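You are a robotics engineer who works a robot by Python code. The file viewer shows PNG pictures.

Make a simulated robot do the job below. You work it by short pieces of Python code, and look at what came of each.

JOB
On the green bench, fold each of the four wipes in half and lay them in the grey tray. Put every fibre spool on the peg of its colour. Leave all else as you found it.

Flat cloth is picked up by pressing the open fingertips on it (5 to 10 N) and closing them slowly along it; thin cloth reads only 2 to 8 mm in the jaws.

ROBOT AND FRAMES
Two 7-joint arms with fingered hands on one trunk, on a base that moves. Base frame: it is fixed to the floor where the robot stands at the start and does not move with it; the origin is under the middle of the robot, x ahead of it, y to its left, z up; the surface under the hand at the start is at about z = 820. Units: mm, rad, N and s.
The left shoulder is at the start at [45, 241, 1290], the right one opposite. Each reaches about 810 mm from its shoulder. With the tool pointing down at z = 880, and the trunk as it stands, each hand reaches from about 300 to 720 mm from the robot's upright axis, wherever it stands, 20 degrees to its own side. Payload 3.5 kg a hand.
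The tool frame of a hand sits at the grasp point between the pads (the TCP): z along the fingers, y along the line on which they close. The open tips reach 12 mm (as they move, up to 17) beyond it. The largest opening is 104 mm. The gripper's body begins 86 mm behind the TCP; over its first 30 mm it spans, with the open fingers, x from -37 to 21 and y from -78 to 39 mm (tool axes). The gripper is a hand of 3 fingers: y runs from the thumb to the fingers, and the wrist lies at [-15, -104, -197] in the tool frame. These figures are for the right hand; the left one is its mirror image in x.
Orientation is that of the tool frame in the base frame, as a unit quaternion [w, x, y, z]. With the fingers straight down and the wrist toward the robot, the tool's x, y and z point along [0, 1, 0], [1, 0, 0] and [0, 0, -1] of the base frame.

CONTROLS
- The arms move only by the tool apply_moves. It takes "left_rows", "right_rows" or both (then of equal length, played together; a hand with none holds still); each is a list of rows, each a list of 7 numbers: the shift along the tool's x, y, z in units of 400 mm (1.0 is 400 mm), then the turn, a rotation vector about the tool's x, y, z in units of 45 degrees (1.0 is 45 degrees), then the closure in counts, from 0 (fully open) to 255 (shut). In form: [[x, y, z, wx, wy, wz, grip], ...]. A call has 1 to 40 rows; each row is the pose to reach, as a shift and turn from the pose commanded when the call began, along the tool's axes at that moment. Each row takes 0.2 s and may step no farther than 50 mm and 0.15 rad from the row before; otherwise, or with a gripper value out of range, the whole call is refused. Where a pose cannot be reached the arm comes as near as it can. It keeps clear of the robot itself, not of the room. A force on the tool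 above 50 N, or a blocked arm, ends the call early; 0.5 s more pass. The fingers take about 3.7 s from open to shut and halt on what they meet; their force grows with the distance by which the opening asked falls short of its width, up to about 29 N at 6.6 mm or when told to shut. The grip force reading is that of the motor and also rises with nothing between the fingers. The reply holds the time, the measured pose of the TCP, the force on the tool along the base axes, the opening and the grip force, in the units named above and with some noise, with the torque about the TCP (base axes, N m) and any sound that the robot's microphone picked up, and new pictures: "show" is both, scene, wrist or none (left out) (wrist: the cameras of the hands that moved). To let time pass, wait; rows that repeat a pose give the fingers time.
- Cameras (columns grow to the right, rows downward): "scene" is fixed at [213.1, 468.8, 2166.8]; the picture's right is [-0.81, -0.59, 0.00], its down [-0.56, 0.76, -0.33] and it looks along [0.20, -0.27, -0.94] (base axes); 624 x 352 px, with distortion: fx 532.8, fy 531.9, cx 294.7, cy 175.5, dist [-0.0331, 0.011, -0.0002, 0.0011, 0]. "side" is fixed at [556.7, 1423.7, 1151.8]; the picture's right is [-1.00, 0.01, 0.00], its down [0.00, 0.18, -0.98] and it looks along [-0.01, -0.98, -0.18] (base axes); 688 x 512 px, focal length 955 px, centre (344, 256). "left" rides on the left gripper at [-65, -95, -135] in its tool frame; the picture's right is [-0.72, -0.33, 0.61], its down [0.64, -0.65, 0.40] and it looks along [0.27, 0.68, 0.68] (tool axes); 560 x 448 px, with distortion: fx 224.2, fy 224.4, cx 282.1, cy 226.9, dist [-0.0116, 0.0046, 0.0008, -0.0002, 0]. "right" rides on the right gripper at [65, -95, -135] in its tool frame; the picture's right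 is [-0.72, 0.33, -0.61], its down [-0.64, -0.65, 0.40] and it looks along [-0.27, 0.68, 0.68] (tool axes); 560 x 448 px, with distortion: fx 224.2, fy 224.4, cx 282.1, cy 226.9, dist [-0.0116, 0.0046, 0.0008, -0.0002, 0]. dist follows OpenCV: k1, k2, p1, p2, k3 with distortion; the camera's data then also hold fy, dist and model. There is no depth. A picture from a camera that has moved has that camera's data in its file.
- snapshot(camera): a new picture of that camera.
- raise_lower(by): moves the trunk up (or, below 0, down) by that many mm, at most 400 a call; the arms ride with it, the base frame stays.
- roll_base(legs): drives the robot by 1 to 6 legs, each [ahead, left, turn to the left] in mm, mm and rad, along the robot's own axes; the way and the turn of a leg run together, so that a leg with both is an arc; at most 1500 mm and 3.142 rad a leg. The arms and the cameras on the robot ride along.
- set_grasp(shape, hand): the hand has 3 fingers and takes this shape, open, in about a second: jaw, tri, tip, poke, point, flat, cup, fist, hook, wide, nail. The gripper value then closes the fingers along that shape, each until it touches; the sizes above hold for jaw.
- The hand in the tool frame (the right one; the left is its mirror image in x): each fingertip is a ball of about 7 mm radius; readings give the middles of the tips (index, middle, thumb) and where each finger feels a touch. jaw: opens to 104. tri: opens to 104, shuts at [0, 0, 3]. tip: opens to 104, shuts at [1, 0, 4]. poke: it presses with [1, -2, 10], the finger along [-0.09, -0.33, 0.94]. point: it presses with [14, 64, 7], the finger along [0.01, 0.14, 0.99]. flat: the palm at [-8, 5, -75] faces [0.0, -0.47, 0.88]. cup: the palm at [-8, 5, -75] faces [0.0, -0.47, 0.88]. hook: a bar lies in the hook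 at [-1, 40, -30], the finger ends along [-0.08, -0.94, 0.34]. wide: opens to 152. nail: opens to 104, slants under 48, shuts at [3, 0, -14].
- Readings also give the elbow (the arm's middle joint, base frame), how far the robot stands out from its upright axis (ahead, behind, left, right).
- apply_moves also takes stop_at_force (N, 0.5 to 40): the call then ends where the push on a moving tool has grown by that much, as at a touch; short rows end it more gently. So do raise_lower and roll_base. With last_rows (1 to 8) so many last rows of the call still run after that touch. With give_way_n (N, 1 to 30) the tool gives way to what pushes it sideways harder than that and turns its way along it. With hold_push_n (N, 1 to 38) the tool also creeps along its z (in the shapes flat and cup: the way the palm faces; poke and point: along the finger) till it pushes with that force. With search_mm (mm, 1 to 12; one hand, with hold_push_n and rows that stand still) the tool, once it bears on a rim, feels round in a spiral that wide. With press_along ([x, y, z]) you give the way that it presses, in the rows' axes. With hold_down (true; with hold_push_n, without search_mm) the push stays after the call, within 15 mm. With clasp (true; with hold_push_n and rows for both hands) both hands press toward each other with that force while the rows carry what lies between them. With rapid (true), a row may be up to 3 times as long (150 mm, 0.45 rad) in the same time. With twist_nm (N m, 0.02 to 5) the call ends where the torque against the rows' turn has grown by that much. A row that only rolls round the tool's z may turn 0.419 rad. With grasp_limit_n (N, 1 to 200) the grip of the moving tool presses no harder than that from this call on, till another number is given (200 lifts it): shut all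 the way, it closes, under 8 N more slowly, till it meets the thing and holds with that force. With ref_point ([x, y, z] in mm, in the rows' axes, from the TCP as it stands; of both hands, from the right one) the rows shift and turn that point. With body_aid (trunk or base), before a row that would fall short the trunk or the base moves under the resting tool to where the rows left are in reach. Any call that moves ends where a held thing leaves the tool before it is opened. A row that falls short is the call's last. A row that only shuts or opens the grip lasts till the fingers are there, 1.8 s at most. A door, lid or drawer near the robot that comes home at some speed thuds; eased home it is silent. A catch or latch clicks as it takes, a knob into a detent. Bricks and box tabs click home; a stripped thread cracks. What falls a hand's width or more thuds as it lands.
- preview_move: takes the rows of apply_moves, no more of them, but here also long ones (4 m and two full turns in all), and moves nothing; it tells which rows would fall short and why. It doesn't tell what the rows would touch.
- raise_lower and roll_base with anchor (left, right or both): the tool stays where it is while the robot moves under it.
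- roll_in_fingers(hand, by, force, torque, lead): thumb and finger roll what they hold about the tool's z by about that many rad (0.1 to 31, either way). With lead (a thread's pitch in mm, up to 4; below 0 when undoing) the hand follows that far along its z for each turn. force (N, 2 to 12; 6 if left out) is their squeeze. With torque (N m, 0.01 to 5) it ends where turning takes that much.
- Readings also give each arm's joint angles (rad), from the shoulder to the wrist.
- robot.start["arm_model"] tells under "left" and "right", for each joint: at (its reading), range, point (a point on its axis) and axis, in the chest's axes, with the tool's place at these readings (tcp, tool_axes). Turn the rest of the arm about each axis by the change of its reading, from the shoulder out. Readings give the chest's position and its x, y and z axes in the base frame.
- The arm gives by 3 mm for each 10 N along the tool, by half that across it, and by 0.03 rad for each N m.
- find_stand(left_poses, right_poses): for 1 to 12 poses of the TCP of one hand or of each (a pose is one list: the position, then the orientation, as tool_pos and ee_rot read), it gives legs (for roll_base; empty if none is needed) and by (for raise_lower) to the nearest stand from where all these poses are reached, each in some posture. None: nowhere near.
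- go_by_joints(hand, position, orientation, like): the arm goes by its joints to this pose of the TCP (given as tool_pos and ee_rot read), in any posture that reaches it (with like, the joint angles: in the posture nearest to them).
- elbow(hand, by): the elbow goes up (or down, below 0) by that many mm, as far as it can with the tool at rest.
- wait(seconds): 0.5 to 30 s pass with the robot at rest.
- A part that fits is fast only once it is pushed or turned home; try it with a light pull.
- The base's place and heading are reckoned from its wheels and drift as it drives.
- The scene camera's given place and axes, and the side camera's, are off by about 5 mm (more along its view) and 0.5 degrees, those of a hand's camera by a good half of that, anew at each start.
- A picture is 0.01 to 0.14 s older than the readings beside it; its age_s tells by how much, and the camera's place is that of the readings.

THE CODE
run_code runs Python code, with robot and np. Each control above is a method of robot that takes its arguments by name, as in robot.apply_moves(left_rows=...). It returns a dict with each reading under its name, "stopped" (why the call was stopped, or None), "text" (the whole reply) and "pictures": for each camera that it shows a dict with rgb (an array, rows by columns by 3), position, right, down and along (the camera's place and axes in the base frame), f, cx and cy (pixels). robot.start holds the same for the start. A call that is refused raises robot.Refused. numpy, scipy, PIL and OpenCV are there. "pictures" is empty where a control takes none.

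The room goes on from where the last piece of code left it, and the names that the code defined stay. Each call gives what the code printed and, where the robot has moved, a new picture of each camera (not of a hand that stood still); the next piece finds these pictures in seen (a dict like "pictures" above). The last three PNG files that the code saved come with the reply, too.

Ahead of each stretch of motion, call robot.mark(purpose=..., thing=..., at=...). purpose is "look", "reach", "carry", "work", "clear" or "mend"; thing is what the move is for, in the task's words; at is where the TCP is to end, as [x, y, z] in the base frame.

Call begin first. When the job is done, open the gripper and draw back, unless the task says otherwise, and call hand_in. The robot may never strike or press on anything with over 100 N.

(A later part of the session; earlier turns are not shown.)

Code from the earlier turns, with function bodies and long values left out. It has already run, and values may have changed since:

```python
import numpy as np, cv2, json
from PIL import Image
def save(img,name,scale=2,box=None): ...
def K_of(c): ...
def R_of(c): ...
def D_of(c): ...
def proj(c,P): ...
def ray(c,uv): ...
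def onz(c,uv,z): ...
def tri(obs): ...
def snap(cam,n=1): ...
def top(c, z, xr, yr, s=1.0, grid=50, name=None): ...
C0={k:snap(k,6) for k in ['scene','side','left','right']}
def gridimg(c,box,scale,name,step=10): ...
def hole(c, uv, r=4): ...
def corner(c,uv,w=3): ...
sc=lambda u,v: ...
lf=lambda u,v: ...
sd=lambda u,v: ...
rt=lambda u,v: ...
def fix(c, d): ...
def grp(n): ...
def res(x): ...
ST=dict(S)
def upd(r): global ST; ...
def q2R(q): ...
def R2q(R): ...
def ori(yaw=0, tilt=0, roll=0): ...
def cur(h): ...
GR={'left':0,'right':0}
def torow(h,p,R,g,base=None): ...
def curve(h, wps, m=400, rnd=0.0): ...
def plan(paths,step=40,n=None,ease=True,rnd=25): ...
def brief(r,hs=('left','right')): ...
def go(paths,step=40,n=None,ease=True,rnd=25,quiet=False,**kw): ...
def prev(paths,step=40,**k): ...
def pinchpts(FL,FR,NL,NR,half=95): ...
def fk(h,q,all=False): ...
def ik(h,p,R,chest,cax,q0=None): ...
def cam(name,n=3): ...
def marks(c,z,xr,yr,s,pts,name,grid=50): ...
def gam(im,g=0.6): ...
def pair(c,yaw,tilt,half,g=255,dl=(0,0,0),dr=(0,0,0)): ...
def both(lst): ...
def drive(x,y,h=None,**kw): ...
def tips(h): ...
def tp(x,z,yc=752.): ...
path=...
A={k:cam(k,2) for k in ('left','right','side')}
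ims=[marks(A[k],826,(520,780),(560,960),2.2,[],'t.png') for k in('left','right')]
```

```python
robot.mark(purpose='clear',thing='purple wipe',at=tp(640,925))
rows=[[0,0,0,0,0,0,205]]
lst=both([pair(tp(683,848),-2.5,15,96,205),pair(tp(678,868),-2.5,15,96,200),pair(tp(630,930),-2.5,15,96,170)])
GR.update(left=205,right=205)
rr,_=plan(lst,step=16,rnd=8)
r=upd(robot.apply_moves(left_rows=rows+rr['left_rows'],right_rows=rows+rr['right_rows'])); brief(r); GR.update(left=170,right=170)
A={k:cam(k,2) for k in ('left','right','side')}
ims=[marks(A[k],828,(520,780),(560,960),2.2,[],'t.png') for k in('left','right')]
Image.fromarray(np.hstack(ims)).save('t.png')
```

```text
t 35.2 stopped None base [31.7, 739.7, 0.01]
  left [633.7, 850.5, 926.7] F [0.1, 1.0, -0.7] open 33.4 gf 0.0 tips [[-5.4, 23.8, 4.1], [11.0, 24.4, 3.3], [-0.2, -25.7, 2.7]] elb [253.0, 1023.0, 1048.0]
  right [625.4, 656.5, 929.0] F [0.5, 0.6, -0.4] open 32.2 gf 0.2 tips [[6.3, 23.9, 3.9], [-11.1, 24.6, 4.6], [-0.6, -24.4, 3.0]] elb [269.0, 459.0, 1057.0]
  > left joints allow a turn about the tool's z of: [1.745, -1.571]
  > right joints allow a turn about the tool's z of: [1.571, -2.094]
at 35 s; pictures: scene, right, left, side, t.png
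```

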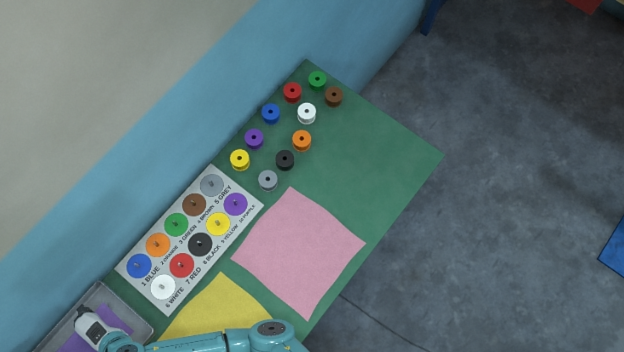

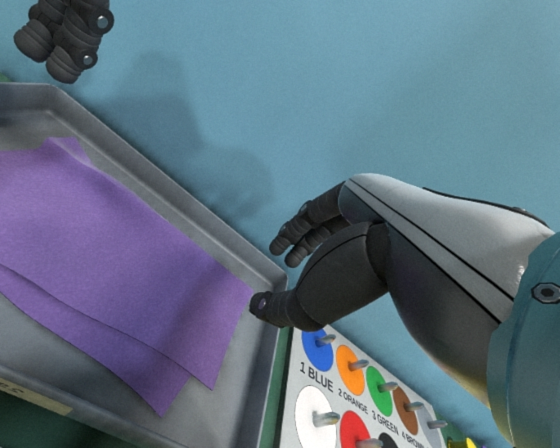

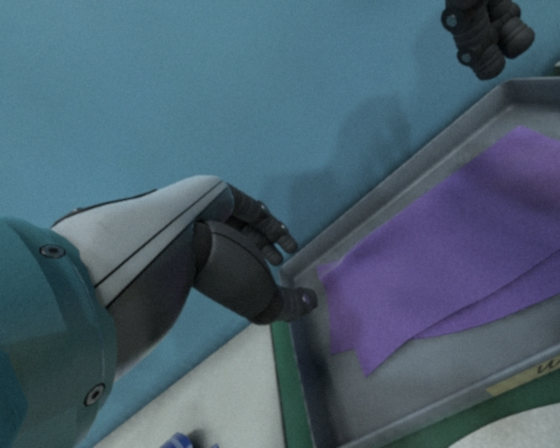

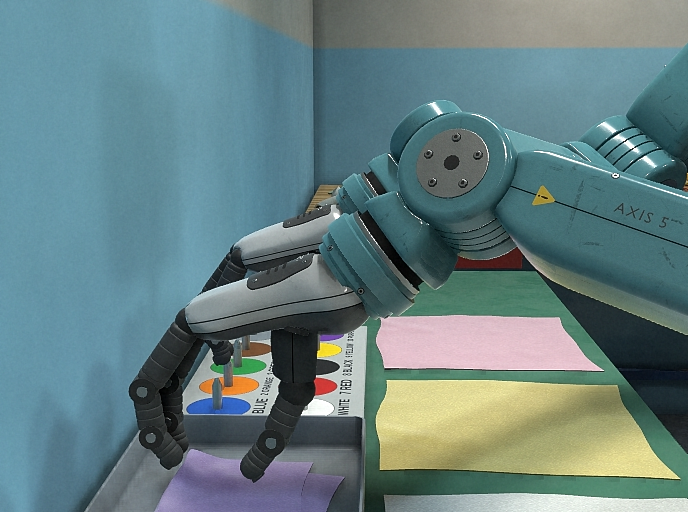

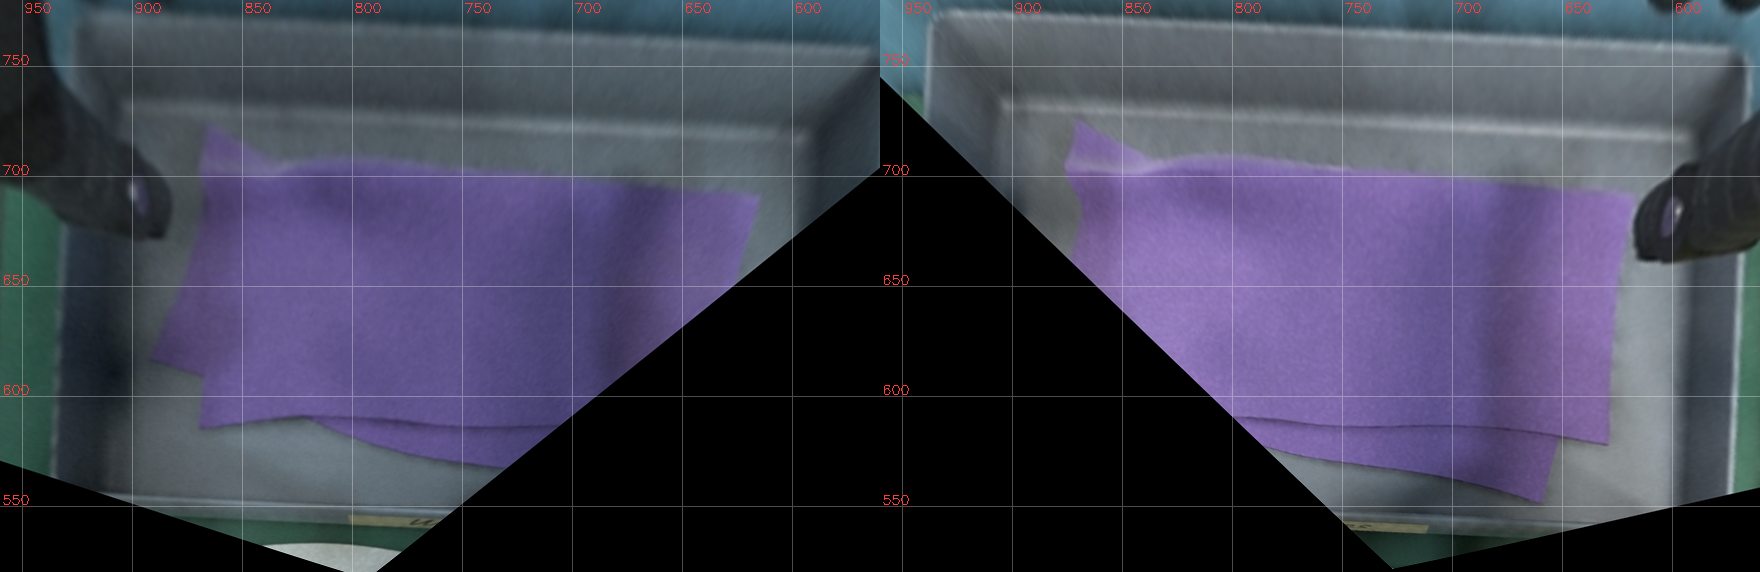

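```python
A={k:cam(k,6) for k in ('left','right','side')}
def enh(im,lo=1,hi=99):
    a,b=np.percentile(im,[lo,hi]); return np.clip((im.astype(float)-a)/(b-a)*255,0,255).astype(np.uint8)
save(enh(A['right']['rgb'][110:430,0:290]),'a.png',4)
save(enh(A['left']['rgb'][110:400,290:560]),'b.png',4)
save(enh(C0['side']['rgb'][370:490,365:688]),'c.png',5)
```

```text
at 35 s; pictures: a.png, b.png, c.png
```

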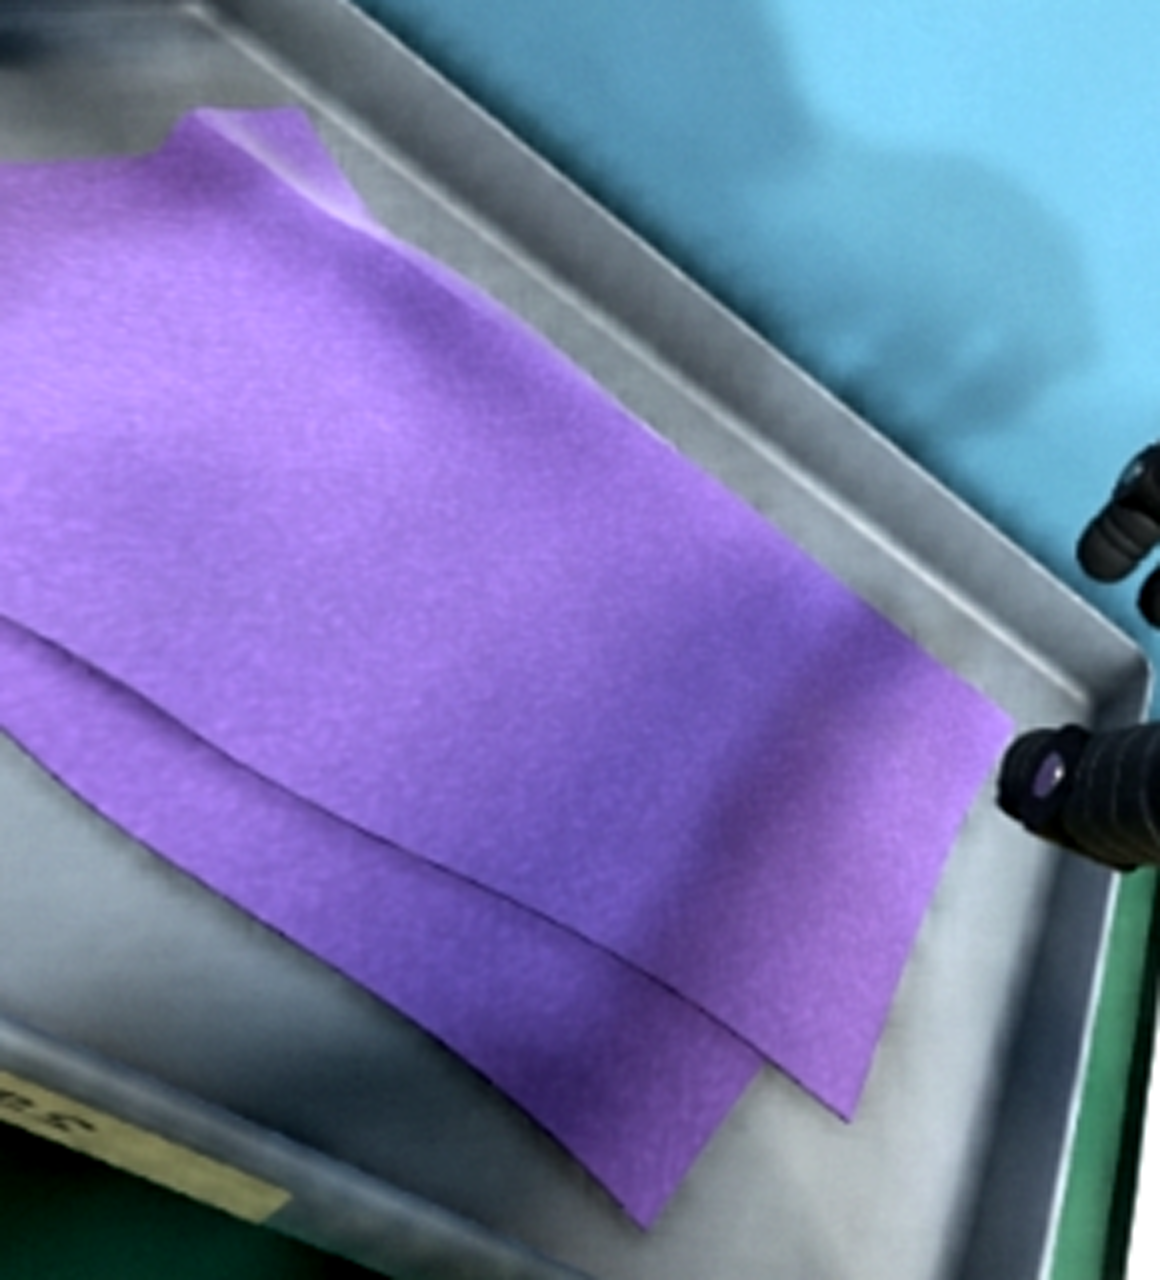

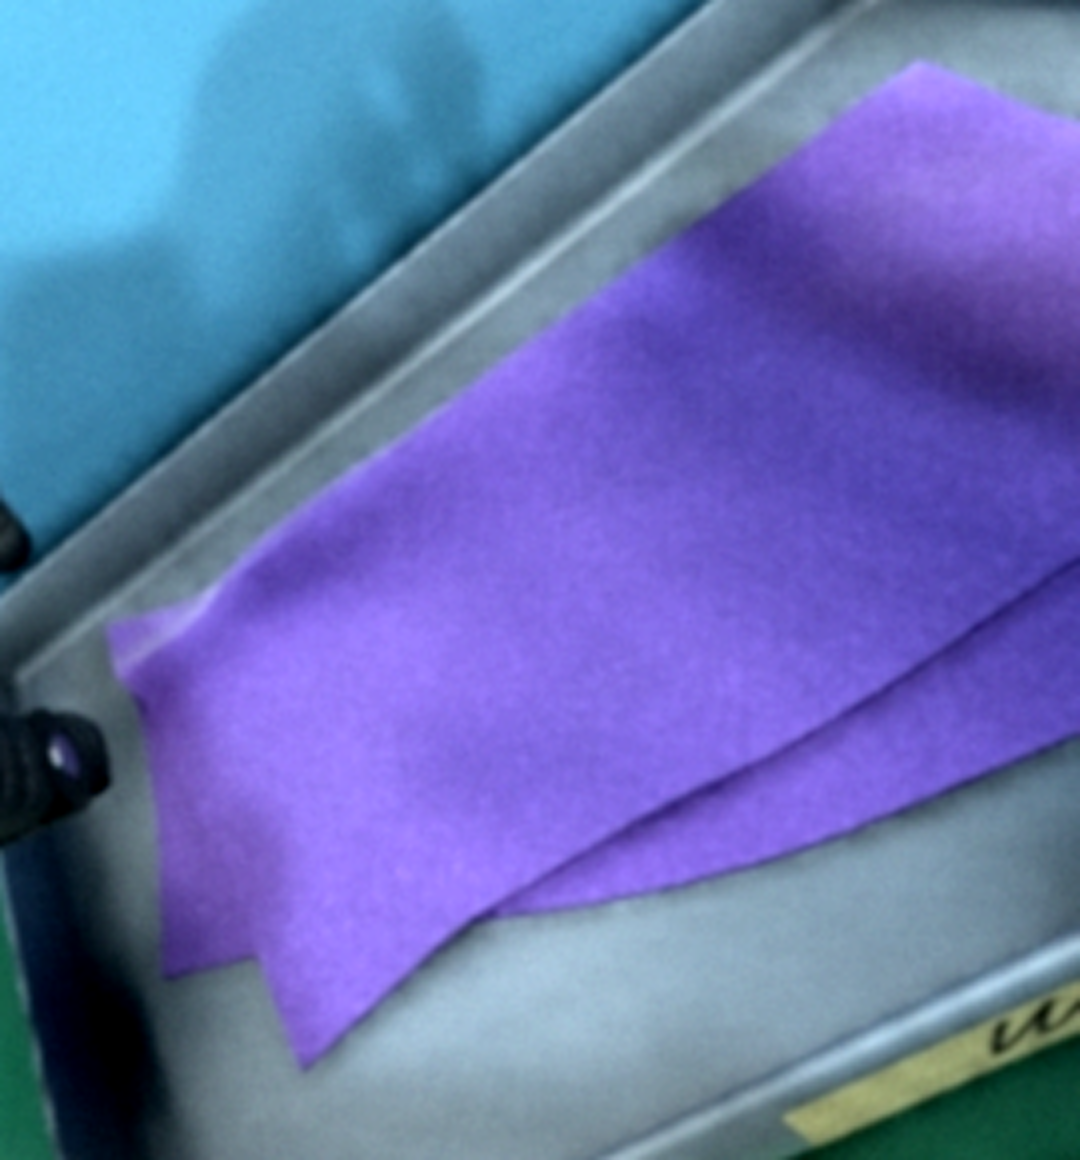

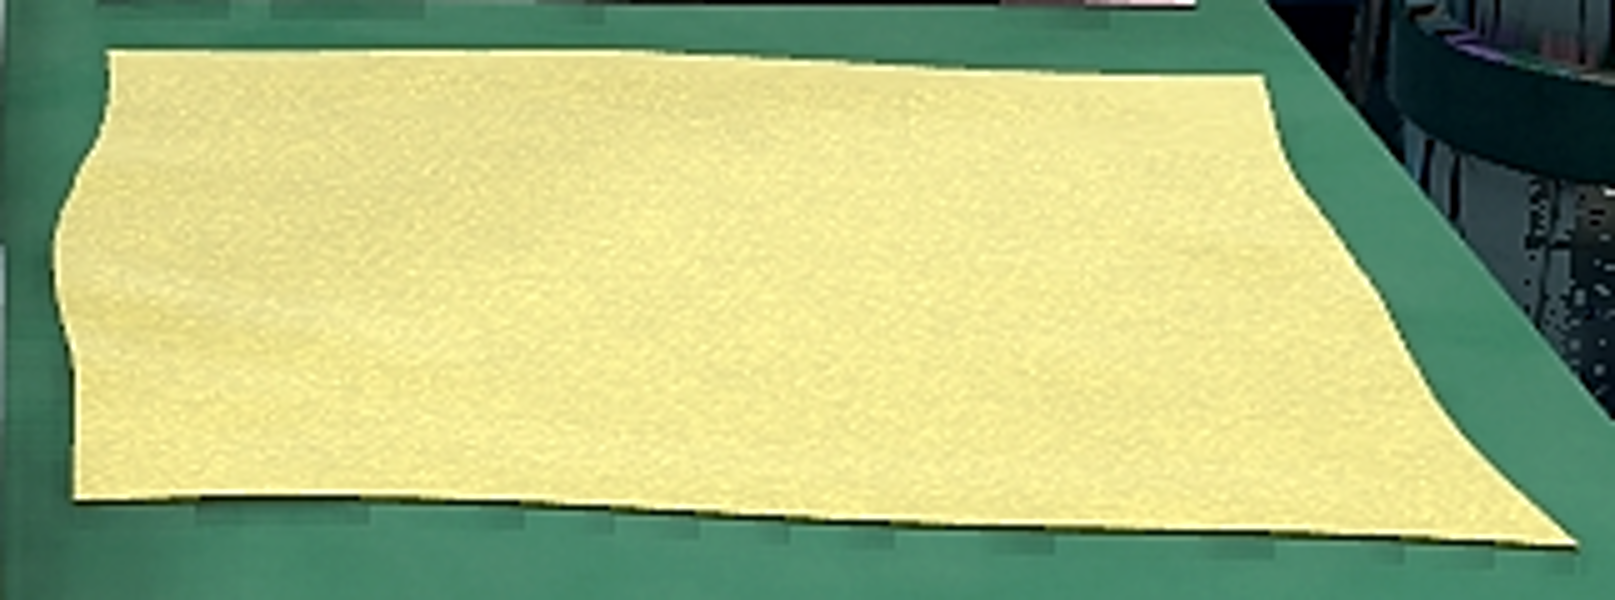

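```python
R_=lambda u,v:np.array((u/4-0.4,110+v/4-0.4)); L_=lambda u,v:np.array((290+u/4-0.4,110+v/4-0.4))
for n,a,b in [('flap tip',(303,107),(106,624)),('crest left',(196,109),(122,680)),('fold right',(1014,720),(920,60))]:
    print(n,tri([(A['right'],R_(*a)),(A['left'],L_(*b))]))
for n,k,uv in [('top R','right',R_(850,1122)),('bot R','right',R_(647,1231)),('top L','left',L_(303,1071)),('bot L','left',L_(165,979))]:
    print(n,onz(A[k],[uv],824).round(1),onz(A[k],[uv],827).round(1))
gridimg(A['side'],(140,420,380,512),6,'a.png')
print(onz(A['side'],[(311,462.5),(344,477)],825).round(1))
```

```text
flap tip (array([710.44538405, 860.28773318, 841.57731099]), [array([-0.64,  0.54]), array([-0.4 , -0.49])])
crest left (array([683.72320359, 861.59381166, 846.99267822]), [array([-1.38,  1.01]), array([-0.73, -0.97])])
fold right (array([681.59317265, 623.57220464, 838.73038656]), [array([-0.21,  0.31]), array([-0.43, -0.29])])
top R [[579.4 627.1 824. ]] [[578.3 628.5 827. ]]
bot R [[552.3 658.1 824. ]] [[551.7 659.1 827. ]]
top L [[586.6 871.  824. ]] [[585.4 869.9 827. ]]
bot L [[618.8 893.7 824. ]] [[617.1 892.2 827. ]]
[[576.3 644.9 825. ]
 [548.2 675.6 825. ]]
at 35 s; pictures: a.png
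```

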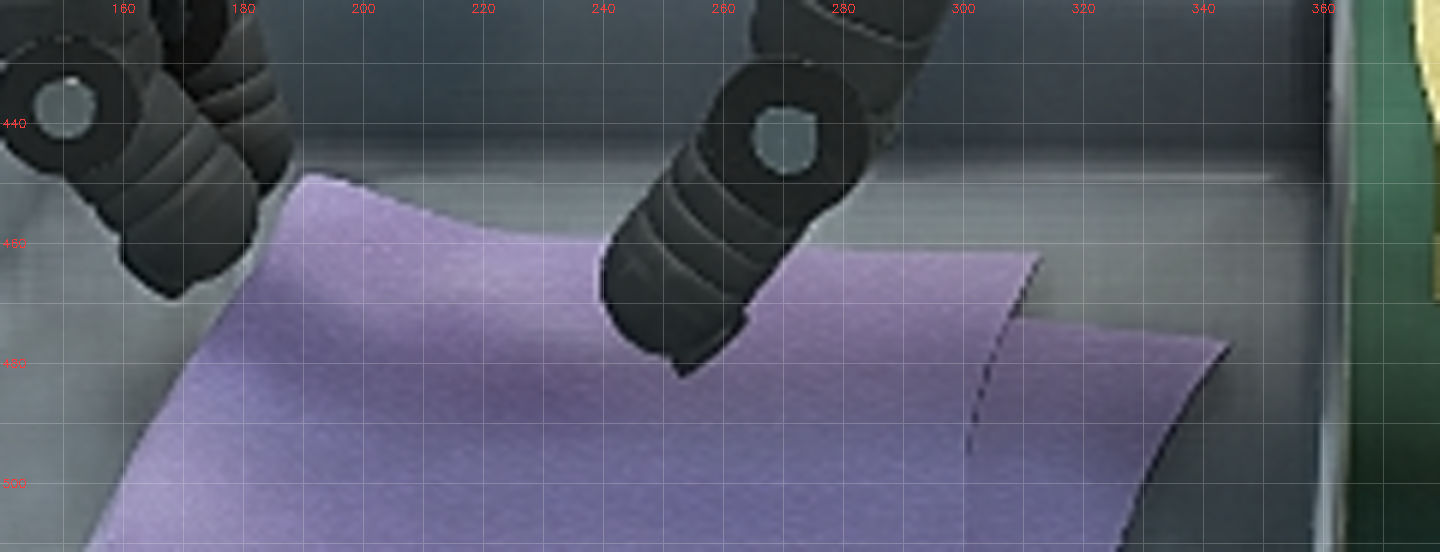

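```python
TH=np.array([0,-30.3,3.0])
RL=ori(-8,9); RR=ori(25,9)
def tcp_for(pt,R,off=TH): return np.array(pt,float)-R.apply(off)
Apt=np.array([596,860.,838]); Bpt=np.array([563.5,666.5,838])
path={'left':[(tcp_for(Apt+[4,0,35],RL),RL,140),(tcp_for(Apt,RL),RL,140)],'right':[(tcp_for(Bpt+[10,0,35],RR),RR,140),(tcp_for(Bpt,RR),RR,140)]}
robot.mark(purpose='mend',thing='purple wipe',at=list(map(float,tcp_for(Apt,RL))))
r=go(path,step=25,rnd=15)
A={k:cam(k,2) for k in ('left','right','side')}
print(tips('left').round(1),tips('right').round(1))
ims=[marks(A[k],826,(520,780),(560,960),2.2,[tips('left')[2],tips('right')[2]],'t.png') for k in('left','right')]
Image.fromarray(np.hstack(ims)).save('t.png')
```

```text
t 38.1 stopped None base [31.7, 739.7, 0.01]
  left [625.3, 856.1, 845.8] F [-0.3, 0.4, -0.1] open 45.5 gf 0.1 tips [[-5.7, 30.0, 3.5], [11.2, 29.7, 4.3], [0.0, -31.2, 3.6]] elb [249.0, 1023.0, 1045.0]
  right [590.3, 679.6, 845.9] F [0.0, 0.7, 0.6] open 44.3 gf 0.1 tips [[5.9, 30.0, 4.4], [-10.9, 29.6, 4.9], [-0.7, -31.6, 2.5]] elb [265.0, 428.0, 1061.0]
  > left joints allow a turn about the tool's z of: [1.222, -1.396]
  > right joints allow a turn about the tool's z of: [1.745, -1.222]
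[[654.4 846.2 847.1]
 [656.6 862.9 846.3]
 [595.4 860.4 837.3]] [[615.3 697.7 846.3]
 [622.1 682.3 845.8]
 [562.7 666.  838.4]]
at 38 s; pictures: scene, right, left, side, t.png
```

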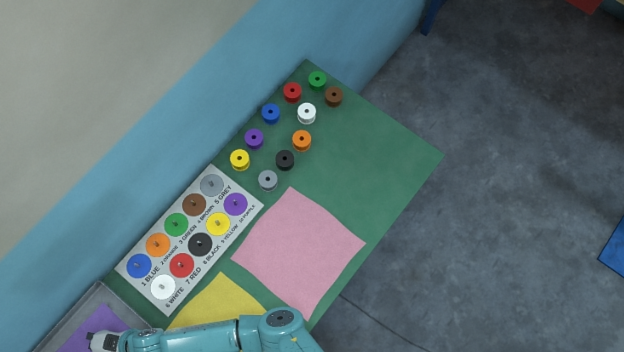

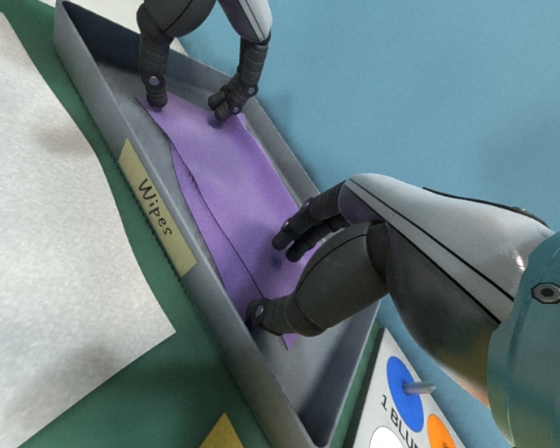

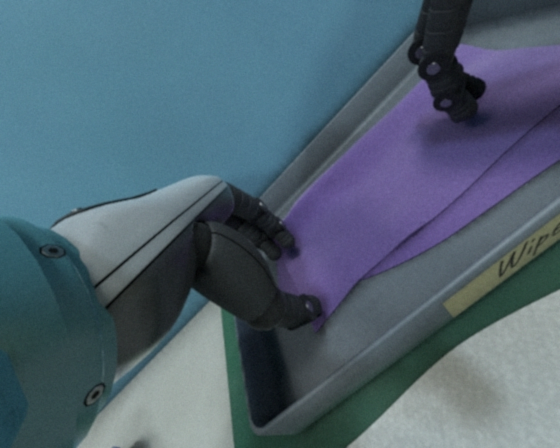

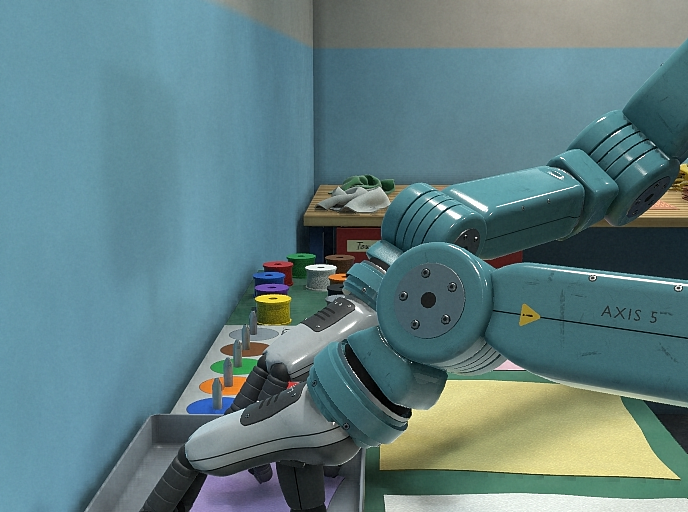

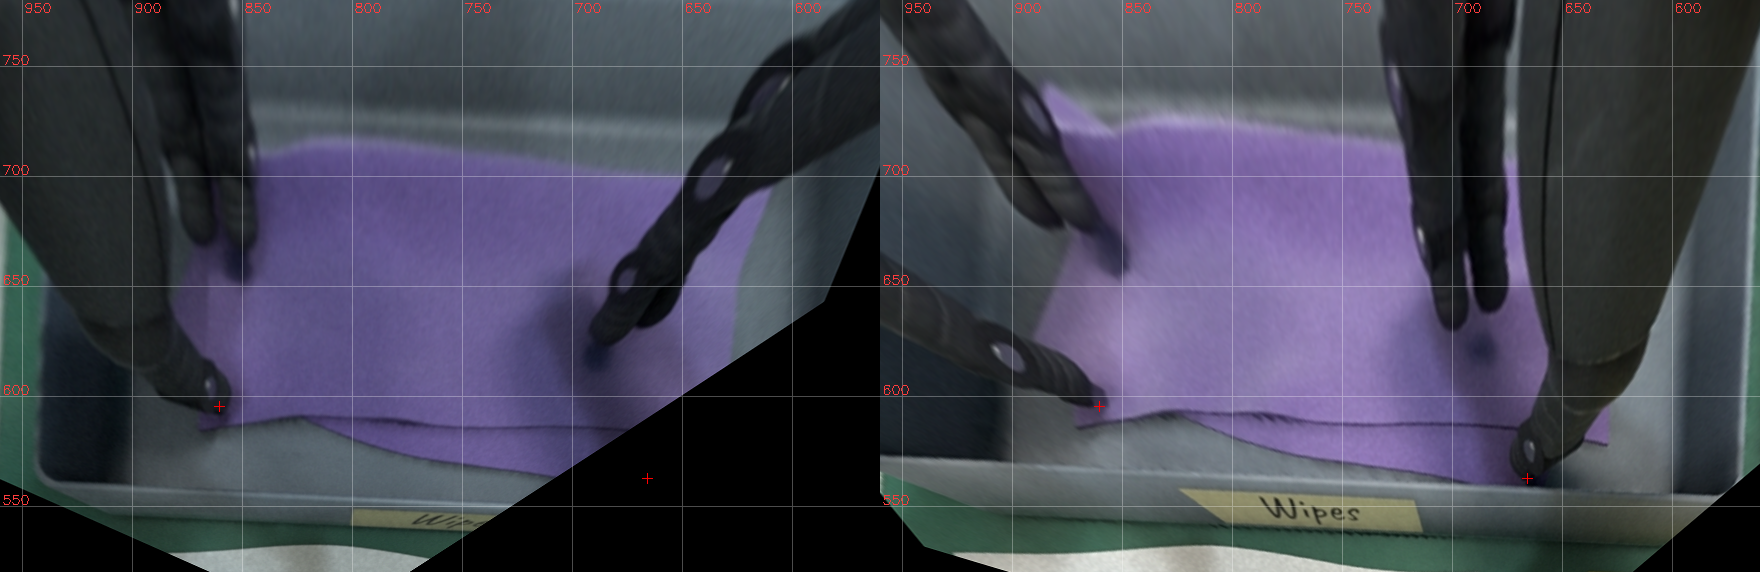

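```python
def relrows(h,shifts,g):
    p0,R0=cur(h); return [list(R0.inv().apply(np.array(s,float))/400)+[0,0,0,float(g)] for s in shifts]
DN=[0,-0.156,0.988]
robot.mark(purpose='mend',thing='purple wipe',at=[625.,866.,840.])
sh=[(0,0,-z) for z in (2,3,3,3,3)]
r=upd(robot.apply_moves(left_rows=relrows('left',sh,140),right_rows=relrows('right',sh,140),hold_push_n=3,press_along=DN)); brief(r)
print(tips('left').round(1),tips('right').round(1))
fL,fR=ST['left_contact_force'][2],ST['right_contact_force'][2]
if fL>1.5 and fR>1.5 and tips('left')[2][2]<835 and tips('right')[2][2]<835:
    t=np.linspace(0,1,7)[1:]
    r=upd(robot.apply_moves(left_rows=relrows('left',[np.array([1,12,0])*k for k in t],140),right_rows=relrows('right',[np.array([7,-14,0])*k for k in t],140),hold_push_n=3,press_along=DN)); brief(r)
A={k:cam(k,2) for k in ('left','right','side')}
print(tips('left').round(1),tips('right').round(1))
ims=[marks(A[k],826,(520,780),(560,960),2.2,[tips('left')[2],tips('right')[2]],'t.png') for k in('left','right')]
Image.fromarray(np.hstack(ims)).save('t.png')
```

```text
t 39.6 stopped None base [31.7, 739.7, 0.01]
  left [625.5, 856.1, 841.3] F [-0.2, 0.5, 3.4] open 46.3 gf 0.1 tips [[-5.7, 30.0, 3.5], [11.2, 29.7, 4.3], [0.0, -31.2, 3.6]] elb [250.0, 1022.0, 1045.0]
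  right [590.3, 679.4, 841.9] F [0.8, 0.5, 1.5] open 46.8 gf 0.0 tips [[5.9, 30.0, 4.4], [-10.9, 29.6, 4.9], [-0.1, -30.9, 1.6]] elb [264.0, 430.0, 1060.0]
  > left joints allow a turn about the tool's z of: [1.222, -1.396]
  > right joints allow a turn about the tool's z of: [1.745, -1.222]
[[654.6 846.2 842.5]
 [656.8 862.9 841.7]
 [595.6 860.4 832.9]] [[615.3 697.5 842.3]
 [622.1 682.2 841.7]
 [562.9 666.6 835.5]]
[[654.6 846.2 842.5]
 [656.8 862.9 841.7]
 [595.6 860.4 832.9]] [[615.3 697.5 842.3]
 [622.1 682.2 841.7]
 [562.9 666.6 835.5]]
at 40 s; pictures: scene, right, left, side, t.png
```

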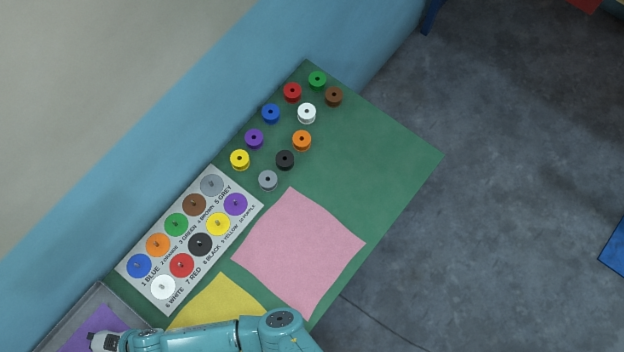

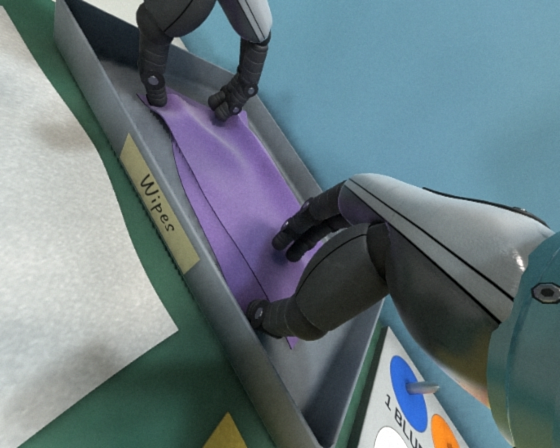

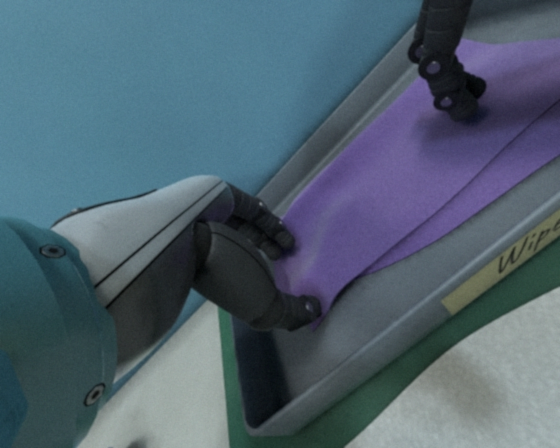

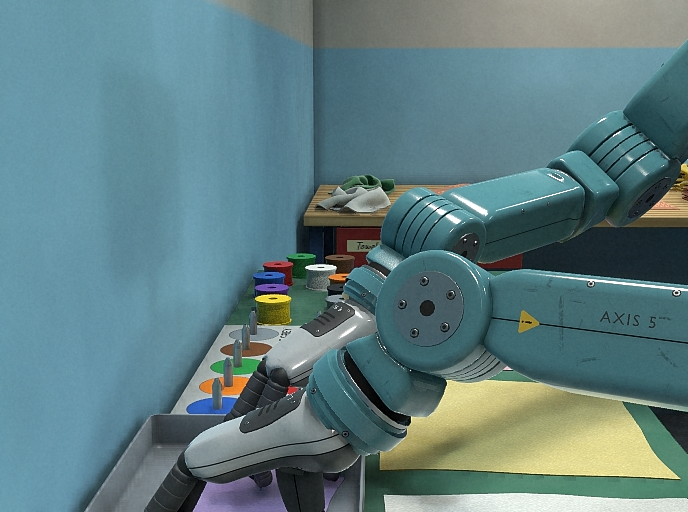

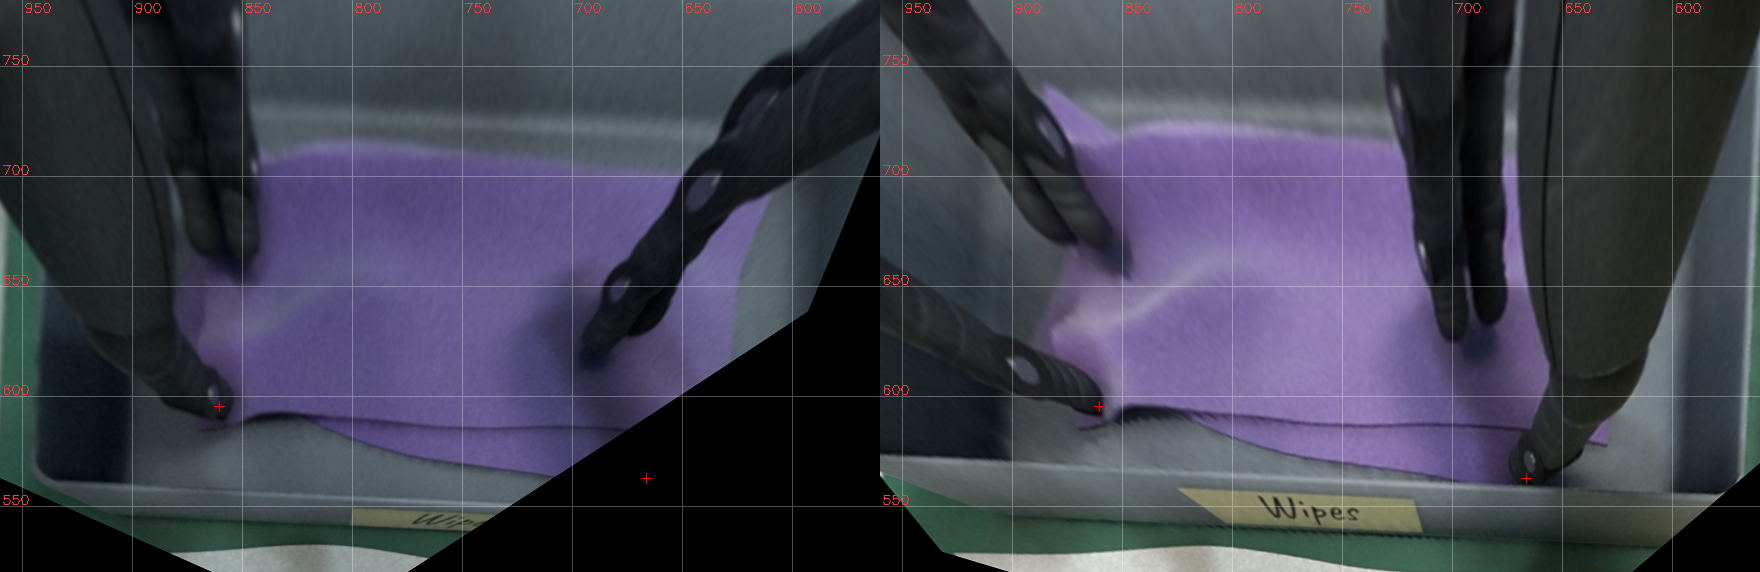

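```python
t=[0,0,0.1,0.3,0.5,0.7,0.9,1]
r=upd(robot.apply_moves(left_rows=relrows('left',[np.array([1,12,0])*k for k in t],140),right_rows=relrows('right',[np.array([7,-14,0])*k+[0,0,-0.8] for k in t],140),hold_push_n=3.5,press_along=DN)); brief(r)
def trayview(z=826,pts=(),name='t.png'):
    global A
    A={k:cam(k,2) for k in ('left','right','side')}
    ims=[marks(A[k],z,(520,780),(560,960),2.2,pts,name) for k in('left','right')]
    Image.fromarray(np.hstack(ims)).save(name)
print(tips('left').round(1),tips('right').round(1))
trayview(826,[tips('left')[2],tips('right')[2]])
```

```text
t 41.7 stopped None base [31.7, 739.7, 0.01]
  left [626.3, 865.6, 841.4] F [-0.7, -2.5, 3.2] open 46.7 gf 0.1 tips [[-5.7, 30.0, 3.5], [11.2, 29.7, 4.3], [-2.1, -31.1, 2.1]] elb [249.0, 1028.0, 1046.0]
  right [596.5, 666.3, 842.6] F [-1.1, 2.7, 2.9] open 45.7 gf 0.1 tips [[5.9, 30.0, 4.4], [-10.9, 29.6, 4.9], [-1.4, -30.6, 1.8]] elb [267.0, 423.0, 1064.0]
  > left joints allow a turn about the tool's z of: [1.222, -1.396]
  > right joints allow a turn about the tool's z of: [1.745, -1.222]
[[655.4 855.7 842.7]
 [657.6 872.4 841.8]
 [595.9 867.8 834.4]] [[621.5 684.4 842.9]
 [628.3 669.  842.3]
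 [569.9 652.5 836.1]]
at 42 s; pictures: scene, right, left, side, t.png
```

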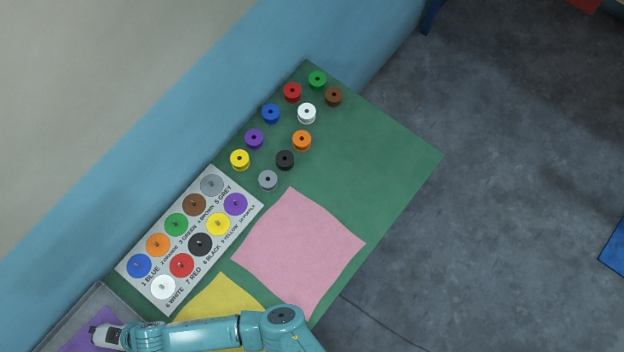

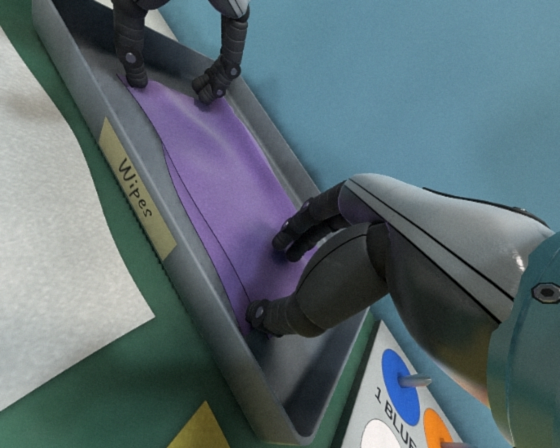

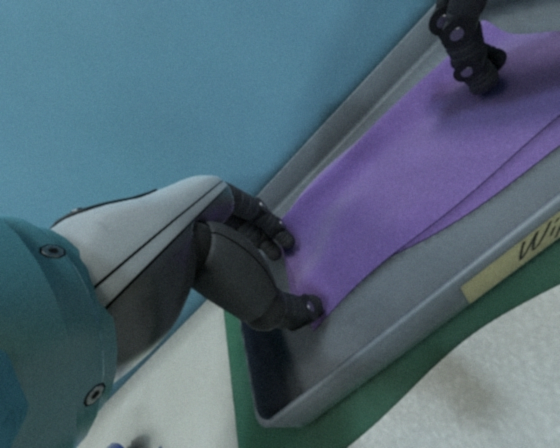

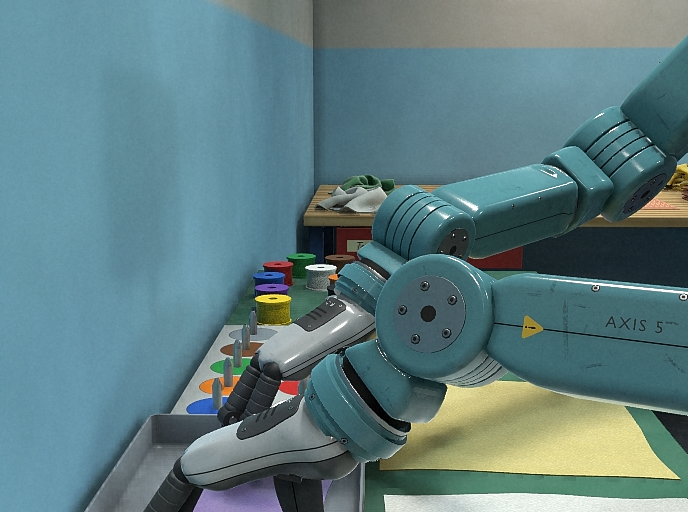

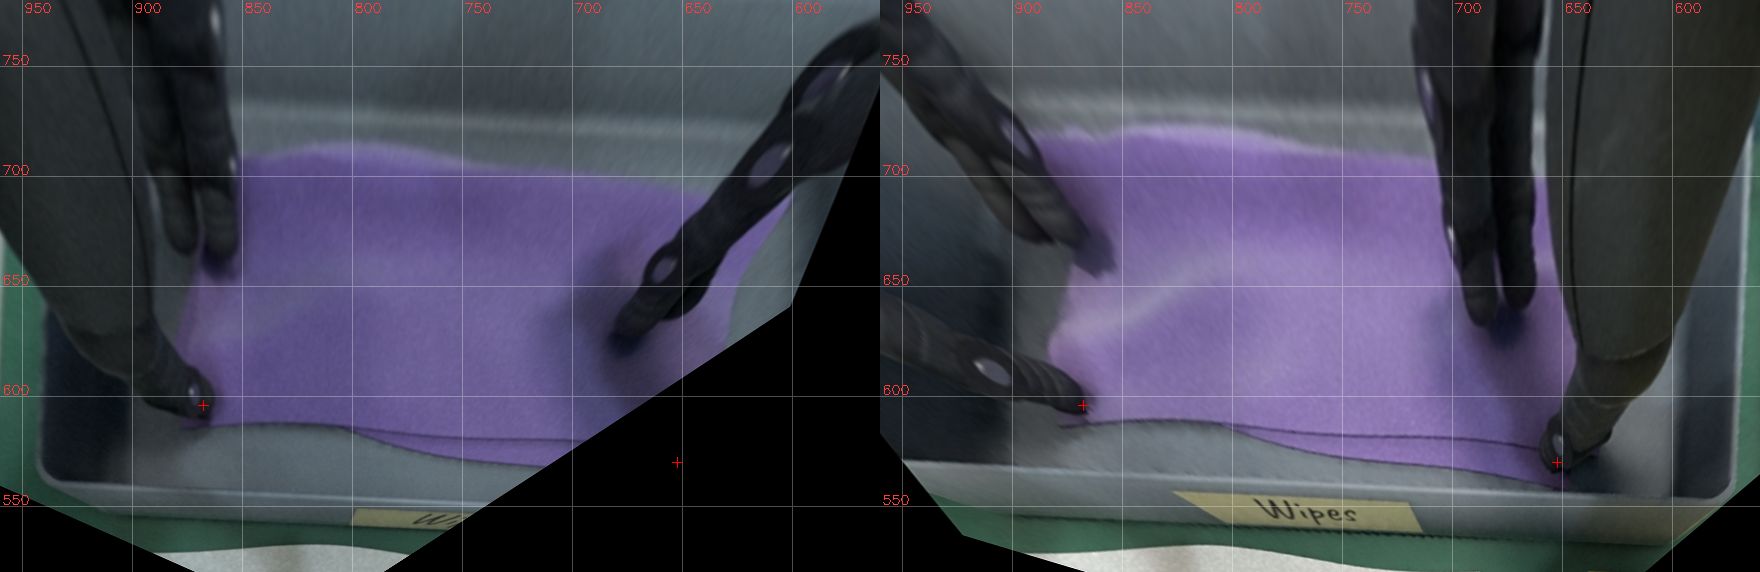

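```python
pL,RL_=cur('left'); pR,RR_=cur('right')
w=pair([470,805,950],-2.5,5,98,140)
robot.mark(purpose='reach',thing='white wipe',at=[470.,805.,950.])
r=go({'left':[(pL+[0,0,45],RL_,140),(pL+[-25,5,75],RL_,140),w[0]],'right':[(pR+[2,0,45],RR_,140),(pR+[-15,5,75],RR_,140),w[1]]},step=35,rnd=20)
A={k:cam(k,3) for k in ('left','right','side')}
ims=[marks(A[k],823,(260,780),(560,1000),2,[],'t.png') for k in('left','right')]
Image.fromarray(np.hstack(ims)).save('t.png')
```

```text
t 44.2 stopped None base [31.7, 739.7, 0.01]
  left [474.4, 905.0, 948.1] F [0.0, -0.2, 0.2] open 46.6 gf 0.0 tips [[-5.7, 30.0, 3.5], [11.2, 29.7, 4.3], [0.4, -31.1, 2.7]] elb [167.0, 1104.0, 1029.0]
  right [465.7, 705.7, 947.9] F [0.2, 0.3, -0.3] open 45.5 gf 0.1 tips [[5.9, 30.0, 4.4], [-10.9, 29.6, 4.9], [-0.5, -31.0, 2.4]] elb [234.0, 461.0, 1032.0]
  > left joints allow a turn about the tool's z of: [4.189, -1.222]
  > right joints allow a turn about the tool's z of: [0.698, -4.189]
at 44 s; pictures: scene, right, left, side, t.png
```

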